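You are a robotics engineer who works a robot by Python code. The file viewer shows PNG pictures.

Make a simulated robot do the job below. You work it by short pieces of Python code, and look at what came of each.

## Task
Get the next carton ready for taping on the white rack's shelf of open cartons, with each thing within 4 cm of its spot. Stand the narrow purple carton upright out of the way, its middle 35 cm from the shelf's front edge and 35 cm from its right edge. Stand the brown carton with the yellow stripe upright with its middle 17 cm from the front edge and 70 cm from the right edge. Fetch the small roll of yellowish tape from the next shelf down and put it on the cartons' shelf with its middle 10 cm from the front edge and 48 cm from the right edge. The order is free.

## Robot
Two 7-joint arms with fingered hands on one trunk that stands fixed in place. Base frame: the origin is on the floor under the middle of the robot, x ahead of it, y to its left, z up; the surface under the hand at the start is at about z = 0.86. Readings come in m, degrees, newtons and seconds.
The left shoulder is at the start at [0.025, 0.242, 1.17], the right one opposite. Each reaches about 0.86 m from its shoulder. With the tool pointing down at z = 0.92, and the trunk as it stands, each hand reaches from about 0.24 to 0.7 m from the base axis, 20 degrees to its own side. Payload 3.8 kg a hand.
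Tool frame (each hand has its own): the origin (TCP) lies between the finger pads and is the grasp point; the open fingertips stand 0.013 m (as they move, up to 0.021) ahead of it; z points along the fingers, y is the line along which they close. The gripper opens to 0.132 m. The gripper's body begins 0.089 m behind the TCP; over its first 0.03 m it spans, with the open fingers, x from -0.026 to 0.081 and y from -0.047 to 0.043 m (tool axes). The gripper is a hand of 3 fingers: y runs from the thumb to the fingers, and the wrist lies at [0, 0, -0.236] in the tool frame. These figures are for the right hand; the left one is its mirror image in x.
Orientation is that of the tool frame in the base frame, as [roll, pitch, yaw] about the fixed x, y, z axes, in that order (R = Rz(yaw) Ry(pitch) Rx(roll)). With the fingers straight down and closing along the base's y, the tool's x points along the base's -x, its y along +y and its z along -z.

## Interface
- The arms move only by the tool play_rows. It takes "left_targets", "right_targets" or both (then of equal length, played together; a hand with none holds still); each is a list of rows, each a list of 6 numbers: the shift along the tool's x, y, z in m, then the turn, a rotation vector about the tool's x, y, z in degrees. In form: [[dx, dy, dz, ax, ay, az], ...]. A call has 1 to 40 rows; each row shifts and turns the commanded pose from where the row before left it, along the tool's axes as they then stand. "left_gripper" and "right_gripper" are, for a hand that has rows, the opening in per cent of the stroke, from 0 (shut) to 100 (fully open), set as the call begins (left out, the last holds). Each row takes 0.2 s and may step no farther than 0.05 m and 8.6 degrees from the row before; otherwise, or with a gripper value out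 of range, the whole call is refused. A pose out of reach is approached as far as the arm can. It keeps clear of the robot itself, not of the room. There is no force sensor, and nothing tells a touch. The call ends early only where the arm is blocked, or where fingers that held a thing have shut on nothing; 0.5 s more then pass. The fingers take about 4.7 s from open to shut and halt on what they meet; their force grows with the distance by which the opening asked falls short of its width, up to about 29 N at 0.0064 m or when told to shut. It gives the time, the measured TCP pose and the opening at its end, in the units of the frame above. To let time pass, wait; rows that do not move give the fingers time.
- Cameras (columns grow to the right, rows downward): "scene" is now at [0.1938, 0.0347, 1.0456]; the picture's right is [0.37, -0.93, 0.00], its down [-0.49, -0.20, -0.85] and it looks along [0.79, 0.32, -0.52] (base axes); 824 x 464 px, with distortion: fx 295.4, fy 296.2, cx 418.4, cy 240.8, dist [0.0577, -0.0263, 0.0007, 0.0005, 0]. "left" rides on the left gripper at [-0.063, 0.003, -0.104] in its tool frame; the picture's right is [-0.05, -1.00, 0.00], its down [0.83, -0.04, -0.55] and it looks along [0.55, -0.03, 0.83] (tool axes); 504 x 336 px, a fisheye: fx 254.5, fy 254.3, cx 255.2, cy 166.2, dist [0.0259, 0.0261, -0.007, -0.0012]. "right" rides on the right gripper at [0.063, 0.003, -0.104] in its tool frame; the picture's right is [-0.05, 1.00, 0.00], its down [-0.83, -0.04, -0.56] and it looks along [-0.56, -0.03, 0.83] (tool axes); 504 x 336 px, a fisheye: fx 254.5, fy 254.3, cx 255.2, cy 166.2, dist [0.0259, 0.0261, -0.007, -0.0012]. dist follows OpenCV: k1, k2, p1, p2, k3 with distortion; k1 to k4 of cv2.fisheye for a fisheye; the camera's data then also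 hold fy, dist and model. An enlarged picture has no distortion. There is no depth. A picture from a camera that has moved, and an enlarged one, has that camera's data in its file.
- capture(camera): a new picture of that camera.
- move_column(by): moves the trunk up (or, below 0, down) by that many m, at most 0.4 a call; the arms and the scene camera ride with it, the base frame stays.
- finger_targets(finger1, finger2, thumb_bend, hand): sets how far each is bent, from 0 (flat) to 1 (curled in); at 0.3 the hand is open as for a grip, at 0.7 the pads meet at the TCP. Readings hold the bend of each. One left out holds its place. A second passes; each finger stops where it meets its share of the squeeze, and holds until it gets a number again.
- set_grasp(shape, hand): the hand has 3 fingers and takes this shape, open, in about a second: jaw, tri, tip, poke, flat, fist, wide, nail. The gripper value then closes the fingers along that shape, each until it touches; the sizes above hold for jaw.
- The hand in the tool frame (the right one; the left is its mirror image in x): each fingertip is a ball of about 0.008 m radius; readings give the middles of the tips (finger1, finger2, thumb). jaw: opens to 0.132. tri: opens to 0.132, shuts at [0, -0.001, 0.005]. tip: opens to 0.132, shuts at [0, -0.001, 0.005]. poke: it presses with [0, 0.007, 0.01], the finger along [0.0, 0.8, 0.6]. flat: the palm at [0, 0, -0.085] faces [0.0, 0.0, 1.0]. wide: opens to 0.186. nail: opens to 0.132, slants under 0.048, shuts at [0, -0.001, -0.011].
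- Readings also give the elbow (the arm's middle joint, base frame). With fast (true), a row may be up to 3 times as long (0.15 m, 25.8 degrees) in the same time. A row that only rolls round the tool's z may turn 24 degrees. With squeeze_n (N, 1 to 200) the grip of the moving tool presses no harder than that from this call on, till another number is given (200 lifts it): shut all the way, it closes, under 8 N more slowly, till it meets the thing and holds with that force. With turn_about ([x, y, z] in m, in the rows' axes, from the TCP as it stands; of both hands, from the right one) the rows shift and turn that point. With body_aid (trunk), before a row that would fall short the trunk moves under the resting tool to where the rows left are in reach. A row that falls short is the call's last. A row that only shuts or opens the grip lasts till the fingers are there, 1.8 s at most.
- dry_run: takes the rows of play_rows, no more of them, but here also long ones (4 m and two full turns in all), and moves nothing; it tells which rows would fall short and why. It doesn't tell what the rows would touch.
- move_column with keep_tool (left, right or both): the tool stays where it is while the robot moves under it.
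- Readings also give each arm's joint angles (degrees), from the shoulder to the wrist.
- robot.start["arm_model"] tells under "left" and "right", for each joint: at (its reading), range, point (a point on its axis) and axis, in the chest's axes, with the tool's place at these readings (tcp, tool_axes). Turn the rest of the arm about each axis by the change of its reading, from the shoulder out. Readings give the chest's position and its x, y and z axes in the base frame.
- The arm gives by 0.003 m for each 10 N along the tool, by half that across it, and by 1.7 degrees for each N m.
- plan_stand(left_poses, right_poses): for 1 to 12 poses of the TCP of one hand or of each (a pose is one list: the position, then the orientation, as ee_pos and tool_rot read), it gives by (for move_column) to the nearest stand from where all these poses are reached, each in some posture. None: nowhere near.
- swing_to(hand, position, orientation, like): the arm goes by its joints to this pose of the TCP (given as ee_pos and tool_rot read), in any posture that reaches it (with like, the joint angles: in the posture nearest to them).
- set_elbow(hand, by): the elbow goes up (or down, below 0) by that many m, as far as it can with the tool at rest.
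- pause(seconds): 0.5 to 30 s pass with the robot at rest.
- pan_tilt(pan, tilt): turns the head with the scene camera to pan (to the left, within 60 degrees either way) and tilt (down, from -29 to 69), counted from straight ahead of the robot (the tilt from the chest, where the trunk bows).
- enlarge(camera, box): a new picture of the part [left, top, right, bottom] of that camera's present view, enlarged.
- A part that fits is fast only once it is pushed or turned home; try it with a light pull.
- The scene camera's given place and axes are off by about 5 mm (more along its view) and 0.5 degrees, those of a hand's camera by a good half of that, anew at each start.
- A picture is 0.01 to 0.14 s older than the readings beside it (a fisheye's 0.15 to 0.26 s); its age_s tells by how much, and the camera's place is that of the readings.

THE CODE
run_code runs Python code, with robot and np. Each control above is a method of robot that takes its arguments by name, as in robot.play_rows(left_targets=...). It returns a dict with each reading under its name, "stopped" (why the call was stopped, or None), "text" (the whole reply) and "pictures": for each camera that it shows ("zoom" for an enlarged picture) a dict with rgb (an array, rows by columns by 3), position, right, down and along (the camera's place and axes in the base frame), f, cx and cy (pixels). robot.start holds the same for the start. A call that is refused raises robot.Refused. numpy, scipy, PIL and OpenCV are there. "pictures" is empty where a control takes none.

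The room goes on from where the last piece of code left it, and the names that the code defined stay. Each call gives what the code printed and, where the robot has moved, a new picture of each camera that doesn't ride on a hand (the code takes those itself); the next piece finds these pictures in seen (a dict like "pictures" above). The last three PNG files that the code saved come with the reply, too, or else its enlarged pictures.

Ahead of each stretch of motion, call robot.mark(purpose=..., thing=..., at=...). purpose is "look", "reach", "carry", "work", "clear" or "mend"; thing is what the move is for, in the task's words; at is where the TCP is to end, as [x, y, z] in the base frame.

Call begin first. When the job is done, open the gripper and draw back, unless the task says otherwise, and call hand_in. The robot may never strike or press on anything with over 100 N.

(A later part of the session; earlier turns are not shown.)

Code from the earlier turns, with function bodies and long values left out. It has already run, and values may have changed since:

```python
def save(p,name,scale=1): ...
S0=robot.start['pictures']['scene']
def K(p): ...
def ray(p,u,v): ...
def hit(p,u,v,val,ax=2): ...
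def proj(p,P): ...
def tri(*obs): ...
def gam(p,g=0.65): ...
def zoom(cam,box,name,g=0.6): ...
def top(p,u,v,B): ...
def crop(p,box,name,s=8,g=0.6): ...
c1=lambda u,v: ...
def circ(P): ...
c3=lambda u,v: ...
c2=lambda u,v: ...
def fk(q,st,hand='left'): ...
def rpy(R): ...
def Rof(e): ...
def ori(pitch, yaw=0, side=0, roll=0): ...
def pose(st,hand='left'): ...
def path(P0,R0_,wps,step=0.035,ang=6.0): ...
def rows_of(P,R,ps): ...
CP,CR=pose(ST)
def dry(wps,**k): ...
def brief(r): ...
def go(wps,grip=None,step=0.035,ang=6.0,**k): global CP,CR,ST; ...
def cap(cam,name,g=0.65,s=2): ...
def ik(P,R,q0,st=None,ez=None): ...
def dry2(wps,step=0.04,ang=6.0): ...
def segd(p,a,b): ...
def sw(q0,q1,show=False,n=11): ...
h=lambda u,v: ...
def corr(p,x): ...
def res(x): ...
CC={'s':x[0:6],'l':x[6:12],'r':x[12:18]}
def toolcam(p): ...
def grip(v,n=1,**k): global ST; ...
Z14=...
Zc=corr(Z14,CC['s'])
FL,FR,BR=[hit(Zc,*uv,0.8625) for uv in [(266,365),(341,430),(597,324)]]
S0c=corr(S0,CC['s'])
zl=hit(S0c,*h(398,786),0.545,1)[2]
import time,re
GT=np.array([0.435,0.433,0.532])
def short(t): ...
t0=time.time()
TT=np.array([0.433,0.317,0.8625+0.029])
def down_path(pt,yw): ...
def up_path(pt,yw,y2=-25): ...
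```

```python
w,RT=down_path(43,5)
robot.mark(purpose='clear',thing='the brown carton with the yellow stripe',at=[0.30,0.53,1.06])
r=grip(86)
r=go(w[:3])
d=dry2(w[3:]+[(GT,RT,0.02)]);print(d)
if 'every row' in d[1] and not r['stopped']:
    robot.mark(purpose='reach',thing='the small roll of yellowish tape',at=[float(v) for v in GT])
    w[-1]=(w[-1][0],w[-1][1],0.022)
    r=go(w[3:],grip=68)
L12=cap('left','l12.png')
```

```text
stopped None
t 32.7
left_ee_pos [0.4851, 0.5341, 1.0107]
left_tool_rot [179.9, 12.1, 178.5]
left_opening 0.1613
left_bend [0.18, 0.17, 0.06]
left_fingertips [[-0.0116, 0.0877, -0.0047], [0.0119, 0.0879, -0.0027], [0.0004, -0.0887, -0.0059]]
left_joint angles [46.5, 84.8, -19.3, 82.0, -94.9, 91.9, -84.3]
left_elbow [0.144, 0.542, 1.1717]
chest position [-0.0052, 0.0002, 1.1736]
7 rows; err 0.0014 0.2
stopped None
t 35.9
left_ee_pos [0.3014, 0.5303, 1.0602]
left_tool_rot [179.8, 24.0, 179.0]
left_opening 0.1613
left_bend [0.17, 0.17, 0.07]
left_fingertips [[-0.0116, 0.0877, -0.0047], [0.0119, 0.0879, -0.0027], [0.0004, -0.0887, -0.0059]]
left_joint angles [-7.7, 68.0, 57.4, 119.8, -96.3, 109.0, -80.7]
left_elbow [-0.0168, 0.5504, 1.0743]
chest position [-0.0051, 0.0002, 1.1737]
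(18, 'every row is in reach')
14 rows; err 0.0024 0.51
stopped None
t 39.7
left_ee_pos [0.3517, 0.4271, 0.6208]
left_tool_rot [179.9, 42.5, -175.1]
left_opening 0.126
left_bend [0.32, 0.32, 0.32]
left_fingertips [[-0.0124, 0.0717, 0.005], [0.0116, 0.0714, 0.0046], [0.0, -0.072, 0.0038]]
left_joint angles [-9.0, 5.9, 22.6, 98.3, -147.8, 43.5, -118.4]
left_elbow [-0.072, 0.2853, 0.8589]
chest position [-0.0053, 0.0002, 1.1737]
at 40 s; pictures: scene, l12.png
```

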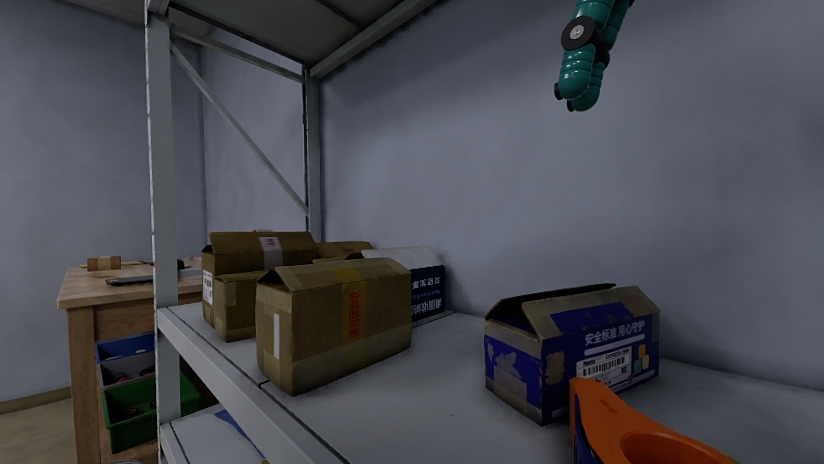

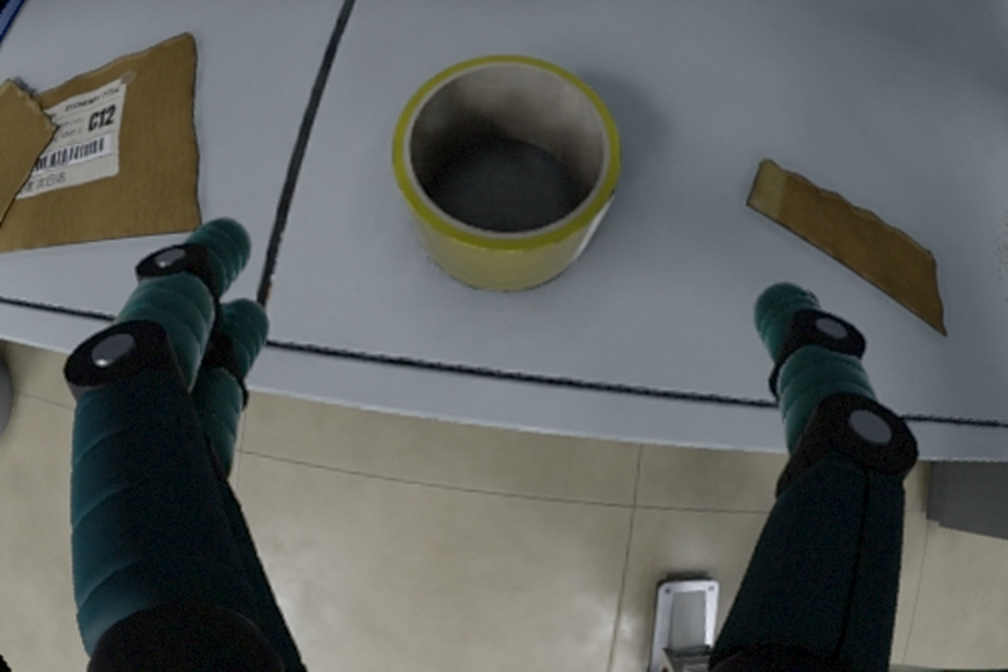

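```python
for p in (L12,corr(L12,CC['l'])):
    for zt in (0.555,0.56):
        print(zt,circ([hit(p,*h(*uv),zt) for uv in [(392,155),(405,105),(445,68),(505,54),(570,72),(610,112),(621,160),(605,207),(560,241),(505,251),(450,237),(408,200)]]))
    print('bot',circ([hit(p,*h(*uv),0.503) for uv in [(430,255),(460,281),(502,291),(545,282),(580,255)]]))
    print('T',tri((p,*h(252,341)),(S0c,*h(398,786))),'scrap',tri((p,*h(946,335)),(S0c,*h(798,898))),tri((p,*h(747,204)),(S0c,*h(682,773))))
u,R1=up_path(43,5,-28)
print(dry2([(GT,RT,0.025)]+u+[(TT,R1),(TT-R1[:,2]*0.14,R1)]))
```

```text
0.555 (array([0.436 , 0.4346]), np.float64(0.0475522443910906))
0.56 (array([0.4331, 0.4344]), np.float64(0.04626982140319641))
bot (array([0.4313, 0.434 ]), np.float64(0.04602216028080694))
T (array([0.3486, 0.551 , 0.4991]), [0.0037, 0.0037]) scrap (array([0.4007, 0.1521, 0.5049]), [0.0013, 0.0013]) (array([0.4559, 0.3021, 0.5025]), [0.0015, 0.0015])
0.555 (array([0.4398, 0.4337]), np.float64(0.04705124879129376))
0.56 (array([0.4368, 0.4335]), np.float64(0.04576234664614316))
bot (array([0.4356, 0.433 ]), np.float64(0.04552338087694268))
T (array([0.352 , 0.5522, 0.4959]), [0.0008, 0.0008]) scrap (array([0.4029, 0.1524, 0.5035]), [0.0003, 0.0003]) (array([0.4576, 0.3025, 0.5027]), [0.0001, 0.0001])
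(32, 'every row is in reach')
at 40 s; pictures: scene
```

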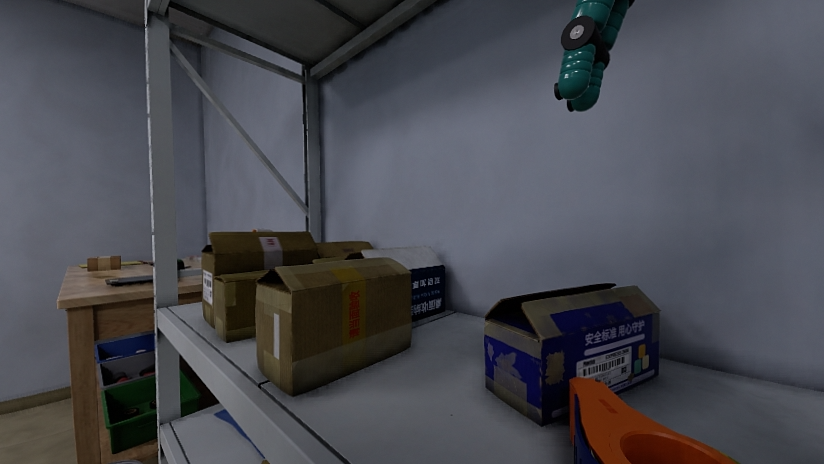

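```python
GT=np.array([0.434,0.4335,0.533])
robot.mark(purpose='reach',thing='the small roll of yellowish tape',at=[float(v) for v in GT])
r=go([(GT,RT)],step=0.021,grip=62)
if not r['stopped'] and np.linalg.norm(pose(r)[0]-CP)<0.005:
    r=grip(0,squeeze_n=12)
L13=cap('left','l13.png')
```

```text
6 rows; err 0.0008 0.35
stopped None
t 41.4
left_ee_pos [0.4335, 0.4341, 0.5333]
left_tool_rot [-179.9, 42.7, -175.1]
left_opening 0.1135
left_bend [0.35, 0.35, 0.36]
left_fingertips [[-0.0123, 0.0666, 0.0052], [0.0125, 0.065, 0.005], [-0.0001, -0.0675, 0.004]]
left_joint angles [8.6, 11.7, 19.6, 64.1, -141.1, 27.3, -126.5]
left_elbow [0.0381, 0.3135, 0.8535]
chest position [-0.0051, 0.0002, 1.1735]
stopped None
t 44.0
left_ee_pos [0.4337, 0.4341, 0.5335]
left_tool_rot [180.0, 42.7, -175.1]
left_opening 0.08
left_bend [0.47, 0.46, 0.44]
left_fingertips [[-0.0131, 0.0458, 0.0045], [0.0129, 0.0486, 0.0057], [0.0002, -0.0545, 0.0044]]
left_joint angles [8.6, 11.7, 19.6, 64.1, -141.3, 27.3, -126.4]
left_elbow [0.0381, 0.3135, 0.8535]
chest position [-0.0053, 0.0001, 1.1736]
at 44 s; pictures: scene, l13.png
```

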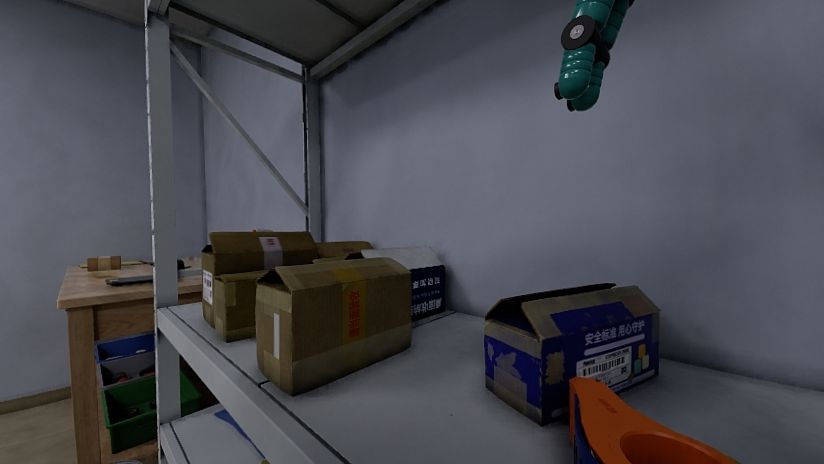

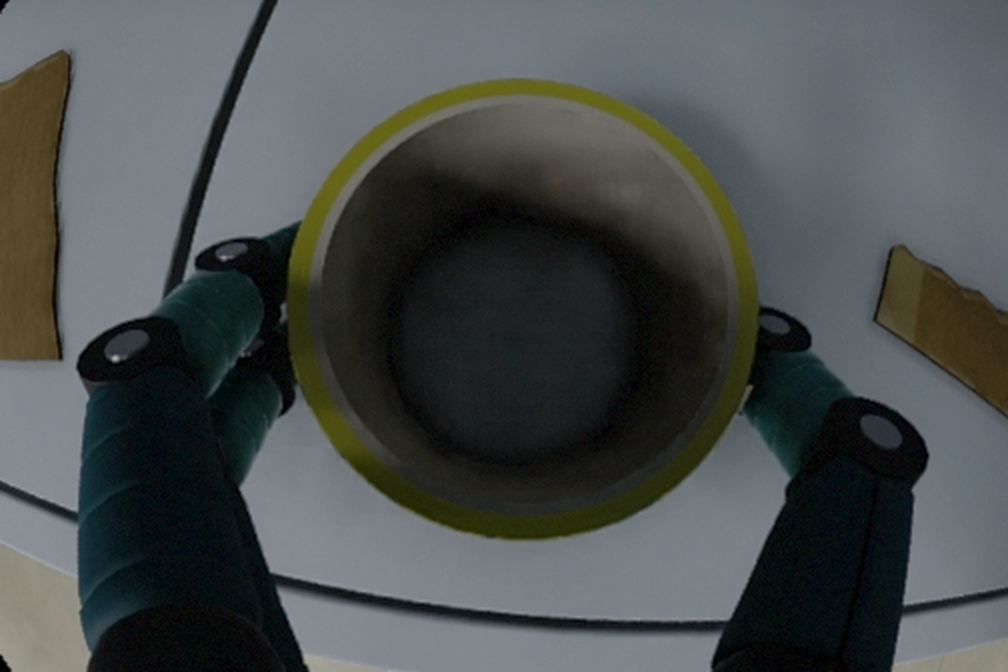

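```python
Lc=corr(L13,CC['l'])
print(circ([hit(Lc,*h(*uv),0.559) for uv in [(286,310),(310,205),(390,118),(520,78),(650,115),(735,205),(758,315),(735,420),(650,510),(530,540),(400,505),(312,415)]]))
u,R1=up_path(43,5,-28)
d=dry2(u+[(TT,R1),(TT-R1[:,2]*0.14,R1)]);print(d)
if 'every row' in d[1]:
    robot.mark(purpose='carry',thing='the small roll of yellowish tape',at=[float(v) for v in TT])
    r=go([(GT+[-0.008,0,0.028],RT,0.012)])
    L14=cap('left','l14.png')
```

```text
(array([0.4373, 0.4294]), np.float64(0.04711042890573128))
(27, 'every row is in reach')
3 rows; err 0.0019 0.51
stopped None
t 45.0
left_ee_pos [0.4255, 0.4319, 0.5601]
left_tool_rot [-179.9, 42.5, -175.0]
left_opening 0.08
left_bend [0.47, 0.46, 0.44]
left_fingertips [[-0.0131, 0.0458, 0.0045], [0.0129, 0.0486, 0.0057], [0.0002, -0.0545, 0.0044]]
left_joint angles [5.7, 9.3, 22.3, 74.0, -146.4, 33.7, -123.0]
left_elbow [0.0169, 0.3057, 0.8494]
chest position [-0.0041, -0.0008, 1.1728]
at 45 s; pictures: scene, l14.png
```

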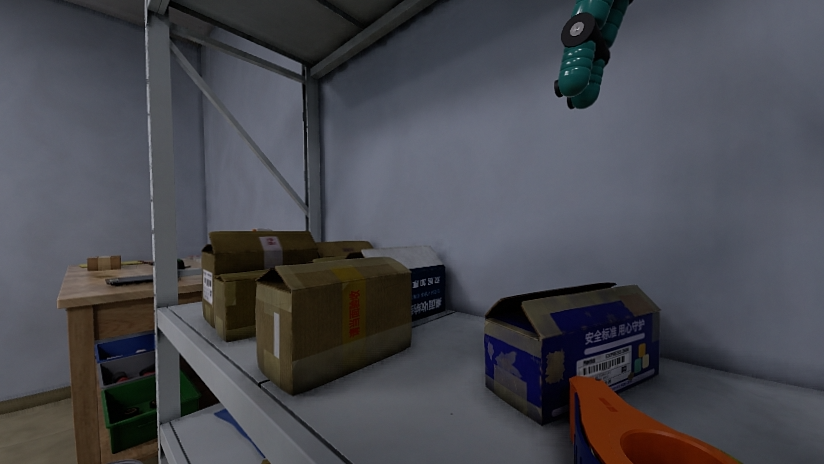

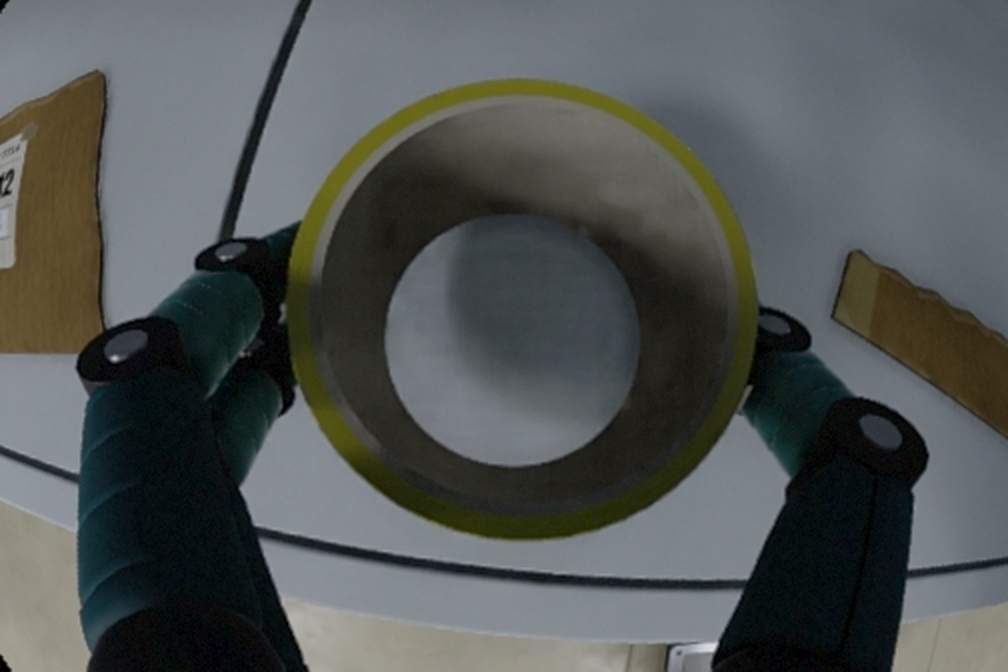

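```python
TT=np.array([0.431,0.321,0.893])
u,R1=up_path(43,5,-28);u=u[1:]
d=dry2(u+[(TT,R1),(TT-R1[:,2]*0.14,R1)]);print(d)
if 'every row' in d[1]:
    robot.mark(purpose='carry',thing='the small roll of yellowish tape',at=[float(v) for v in TT])
    r=go(u)
    L15=cap('left','l15.png');Z15=zoom('scene',[290,310,500,464],'z15.png')
```

```text
(25, 'every row is in reach')
20 rows; err 0.0017 0.28
stopped None
t 49.5
left_ee_pos [0.4296, 0.3201, 0.911]
left_tool_rot [-180.0, 43.2, 152.2]
left_opening 0.0799
left_bend [0.47, 0.46, 0.44]
left_fingertips [[-0.0131, 0.0458, 0.0045], [0.0129, 0.0486, 0.0057], [0.0002, -0.0545, 0.0044]]
left_joint angles [4.2, 55.4, 9.5, 128.2, -118.5, 68.4, -88.8]
left_elbow [0.029, 0.5094, 0.9887]
chest position [-0.0057, 0.0004, 1.1728]
z15.png (460, 824, 3) 911.7 482.9 -210.3 None
at 50 s; pictures: scene, l15.png, z15.png
```

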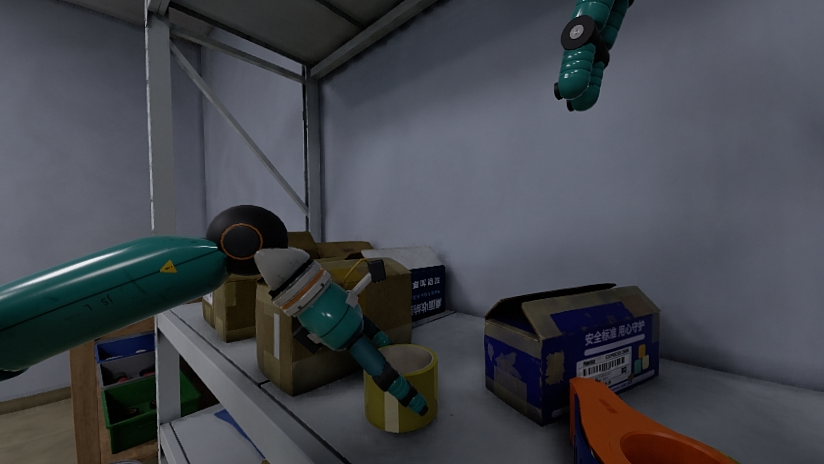

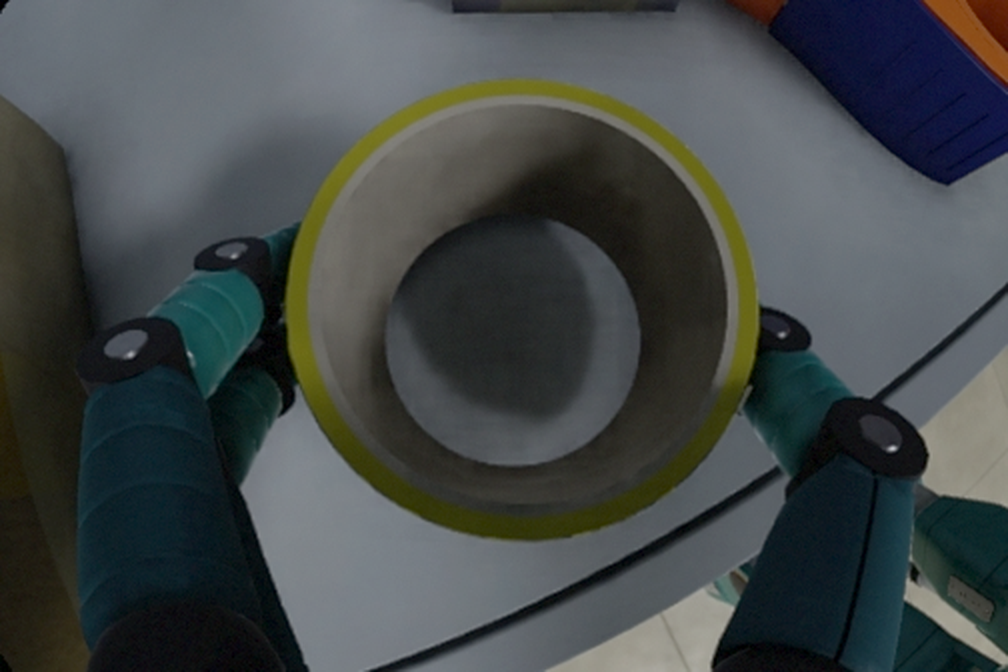

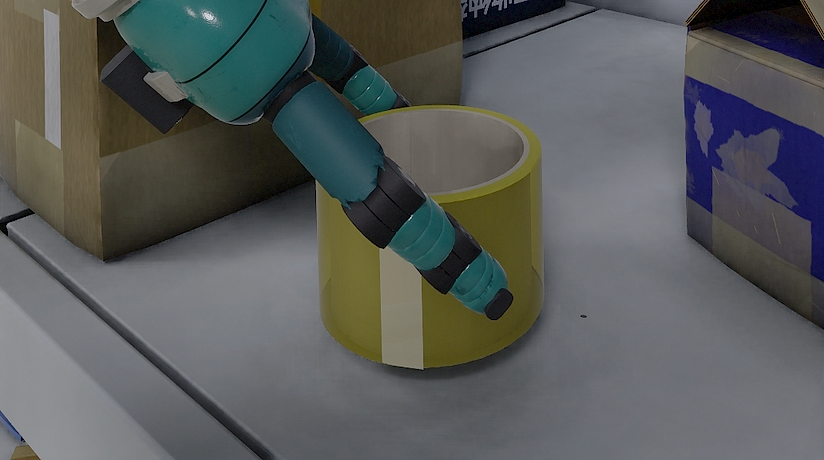

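```python
back=[([0.395,0.337,0.945],R1,0.022),([0.33,0.35,1.03],ori(33,-28),0.036)]
d=dry2([(TT,R1,0.007)]+back);print(d)
if 'every row' in d[1]:
    r=go([(TT-[0,0,0.0005],R1,0.007)])
    Z16=zoom('scene',[290,310,500,464],'z16.png')
    robot.mark(purpose='clear',thing='the small roll of yellowish tape',at=[0.33,0.35,1.03])
    r=grip(68)
    if r['left_opening']>0.11:
        r=go(back)
    L16=cap('left','l16.png');S3=cap('scene','s3.png')
```

```text
(9, 'every row is in reach')
3 rows; err 0.0016 0.22
stopped None
t 50.4
left_ee_pos [0.4324, 0.3213, 0.8933]
left_tool_rot [-179.9, 43.2, 152.1]
left_opening 0.0799
left_bend [0.47, 0.46, 0.44]
left_fingertips [[-0.0131, 0.0458, 0.0045], [0.0129, 0.0486, 0.0057], [0.0002, -0.0545, 0.0044]]
left_joint angles [3.2, 54.2, 8.0, 126.8, -120.0, 66.3, -90.5]
left_elbow [0.0245, 0.5052, 0.98]
chest position [-0.0056, 0.0004, 1.1729]
z16.png (460, 824, 3) 911.7 482.9 -210.3 None
stopped None
t 52.0
left_ee_pos [0.4324, 0.3214, 0.8927]
left_tool_rot [-179.9, 43.1, 152.2]
left_opening 0.1278
left_bend [0.32, 0.31, 0.31]
left_fingertips [[-0.0125, 0.0705, 0.0066], [0.0112, 0.0721, 0.0058], [0.0002, -0.0727, 0.0036]]
left_joint angles [3.2, 54.1, 7.9, 126.7, -120.0, 66.3, -90.6]
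left_elbow [0.0245, 0.5052, 0.98]
chest position [-0.0055, 0.0004, 1.1728]
6 rows; err 0.0025 0.3
stopped None
t 53.8
left_ee_pos [0.3311, 0.3497, 1.0278]
left_tool_rot [179.7, 33.0, 152.0]
left_opening 0.1279
left_bend [0.32, 0.31, 0.31]
left_fingertips [[-0.0125, 0.0705, 0.0066], [0.012, 0.0713, 0.0055], [0.0002, -0.0727, 0.0036]]
left_joint angles [-4.8, 70.1, 40.2, 139.7, -91.1, 87.6, -79.2]
left_elbow [0.0014, 0.5525, 1.0774]
chest position [-0.0055, 0.0005, 1.1729]
at 54 s; pictures: scene, z16.png, l16.png, s3.png
```

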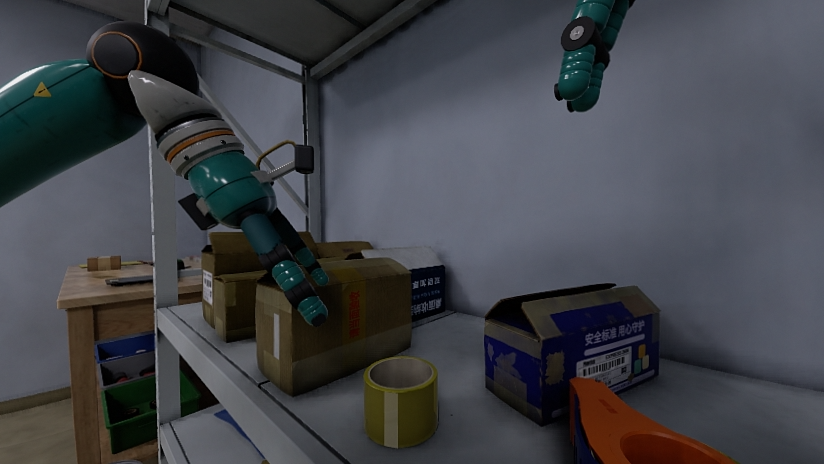

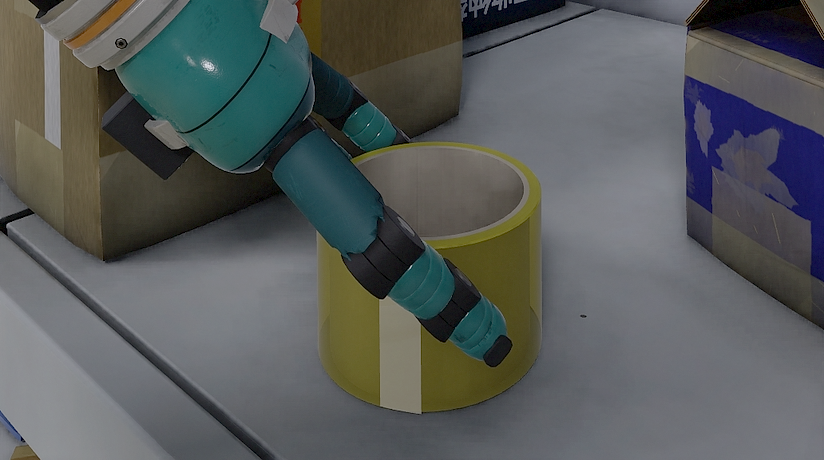

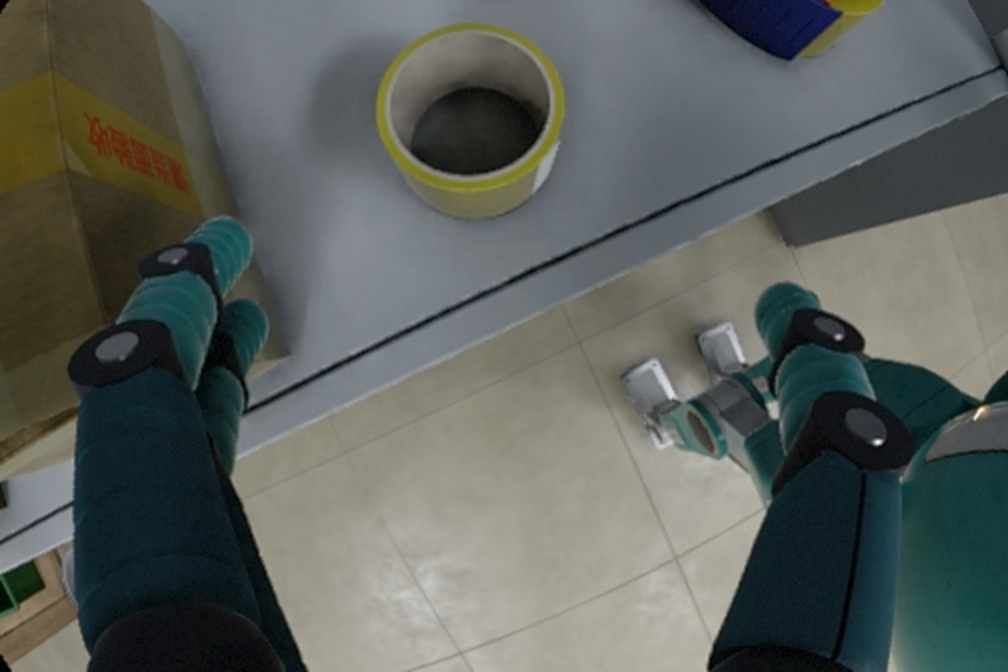

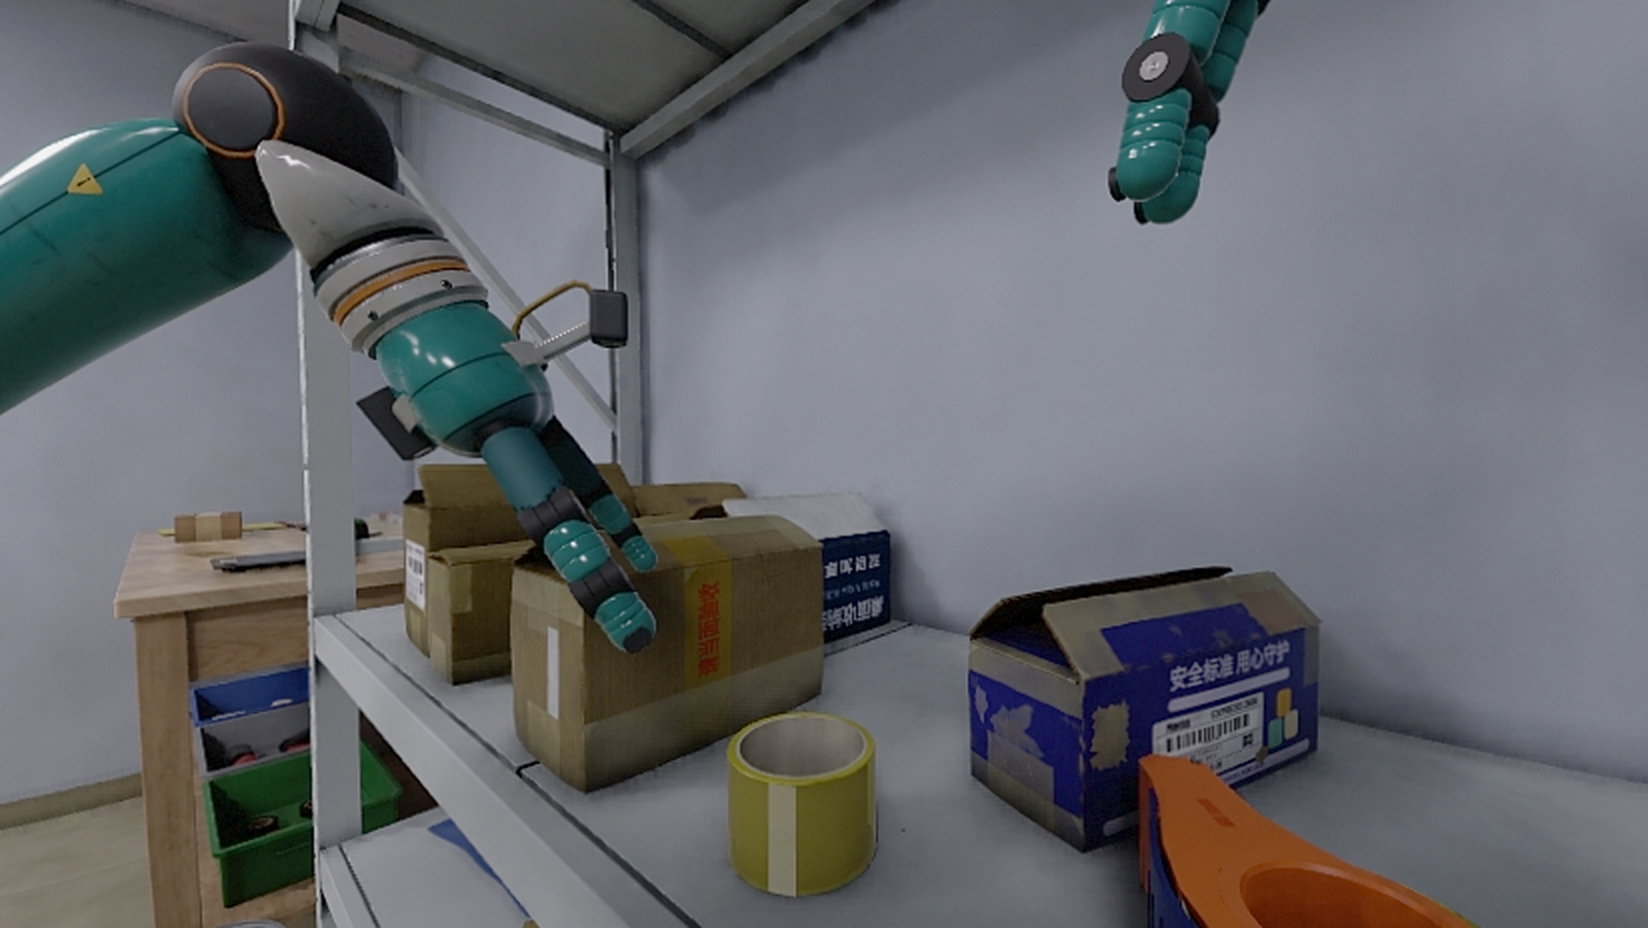

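```python
w=[([0.265,0.36,1.11],ori(12,-28),0.036)]
d=dry2(w);print(d)
if 'every row' in d[1]:
    robot.mark(purpose='clear',thing='the cartons and the roll of tape',at=[0.265,0.36,1.11])
    r=go(w)
S4=cap('scene','s4.png');R1p=cap('right','r1.png')
Sc=corr(S3,CC['s']);E=np.array([0.327,-0.164])
t=circ([hit(Sc,*h(*uv),0.8625) for uv in [(730,860),(745,882),(768,893),(796,897),(835,890),(865,872),(877,845)]]);print('tape',t,t[0]-E)
b=(hit(Sc,*h(517,735),0.8625)+hit(Sc,*h(821,694),0.8625))/2;print('brown',b[:2]-E)
p=(hit(Sc,*h(972,776),0.8625)+hit(Sc,*h(1317,757),0.8625))/2;print('purple',p[:2]-E)
```

```text
(4, 'every row is in reach')
4 rows; err 0.0013 0.14
stopped None
t 55.0
left_ee_pos [0.2641, 0.3597, 1.1091]
left_tool_rot [179.9, 11.9, 152.0]
left_opening 0.1279
left_bend [0.32, 0.31, 0.31]
left_fingertips [[-0.0125, 0.0705, 0.0066], [0.012, 0.0713, 0.0055], [0.0002, -0.0727, 0.0036]]
left_joint angles [0.2, 90.6, 49.8, 132.7, -65.3, 106.3, -69.4]
left_elbow [0.0353, 0.5659, 1.1888]
chest position [-0.0056, 0.0004, 1.1729]
tape (array([0.4323, 0.317 ]), np.float64(0.0449745433011999)) [0.1053 0.481 ]
brown [0.1626 0.7011]
purple [0.3473 0.3508]
at 55 s; pictures: scene, s4.png, r1.png
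```

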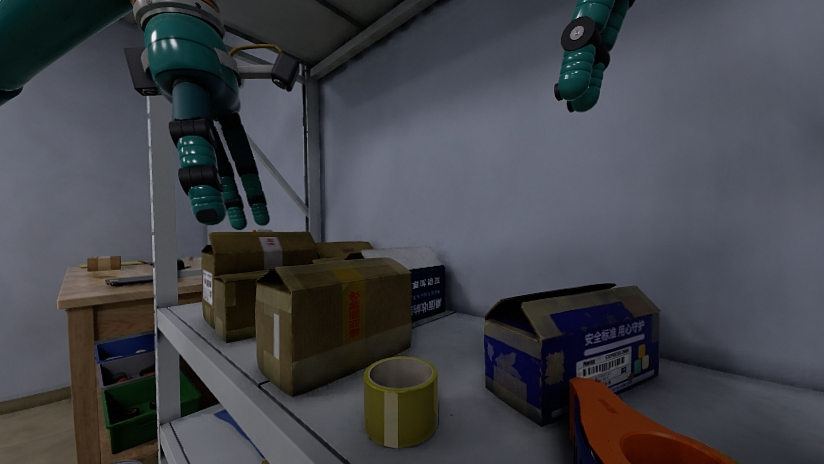

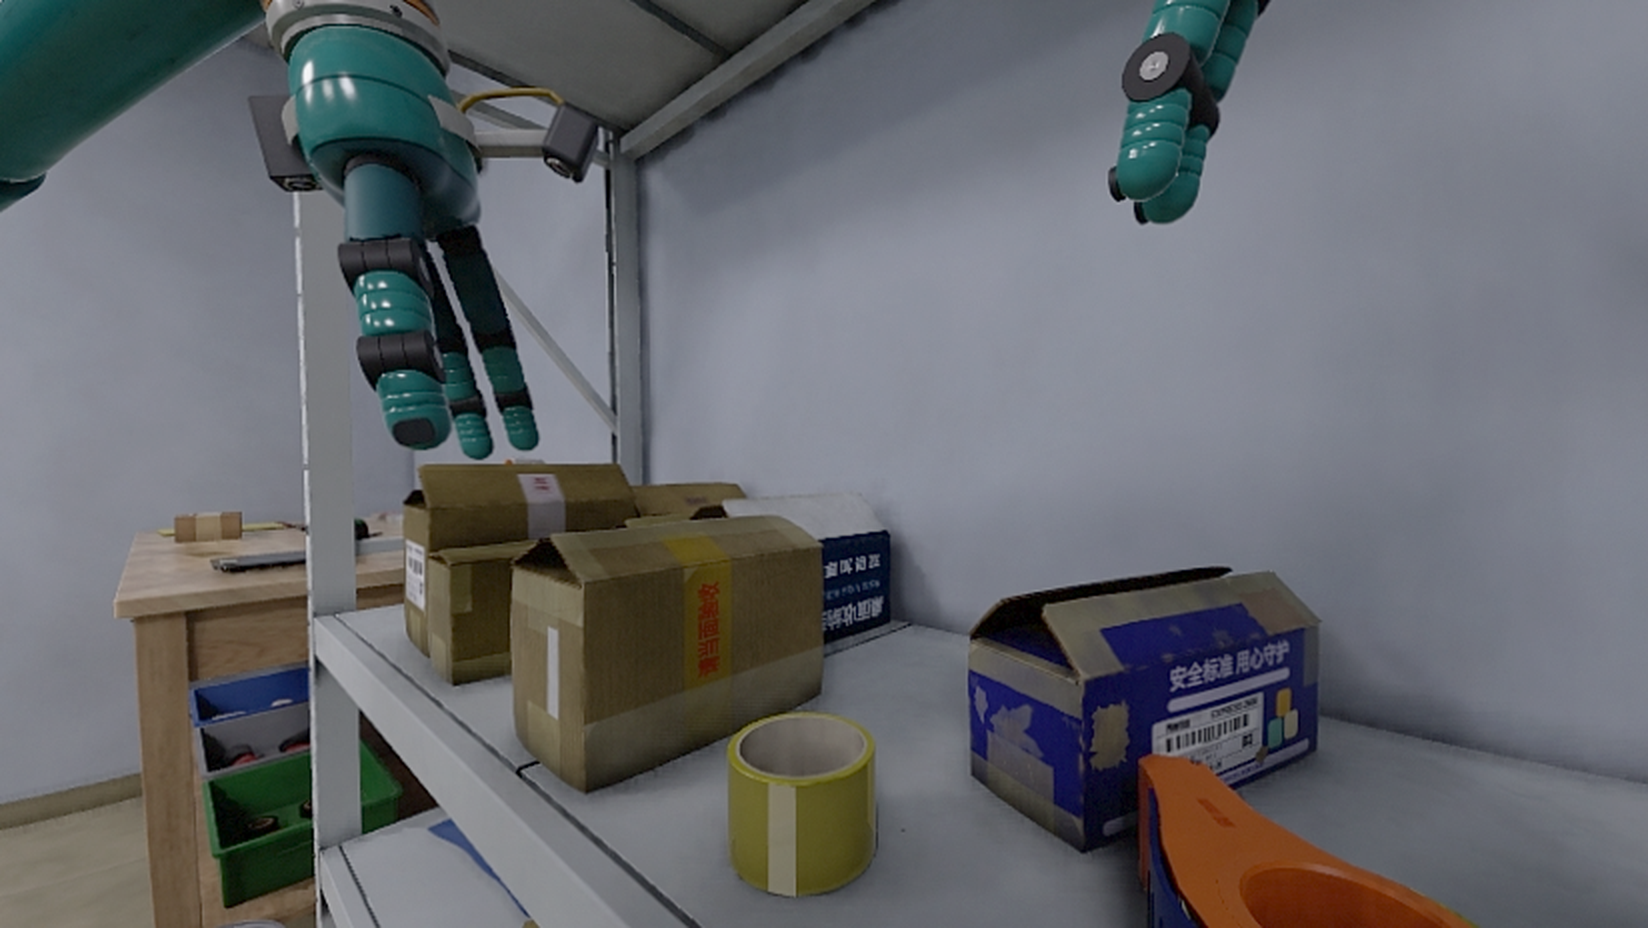

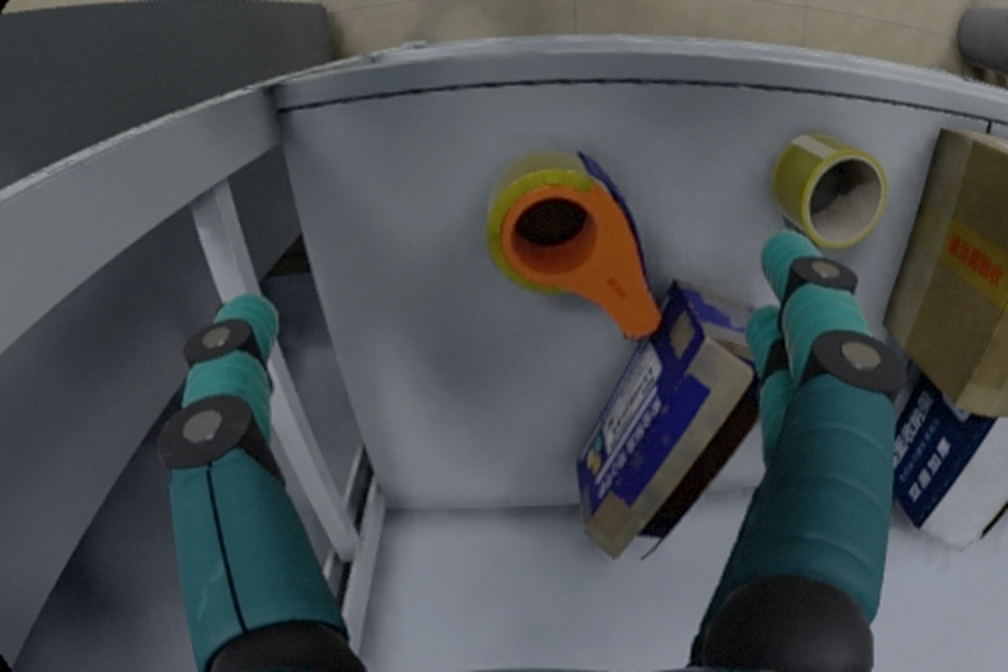

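Request:
hand_in()

```text
Handed in.
```

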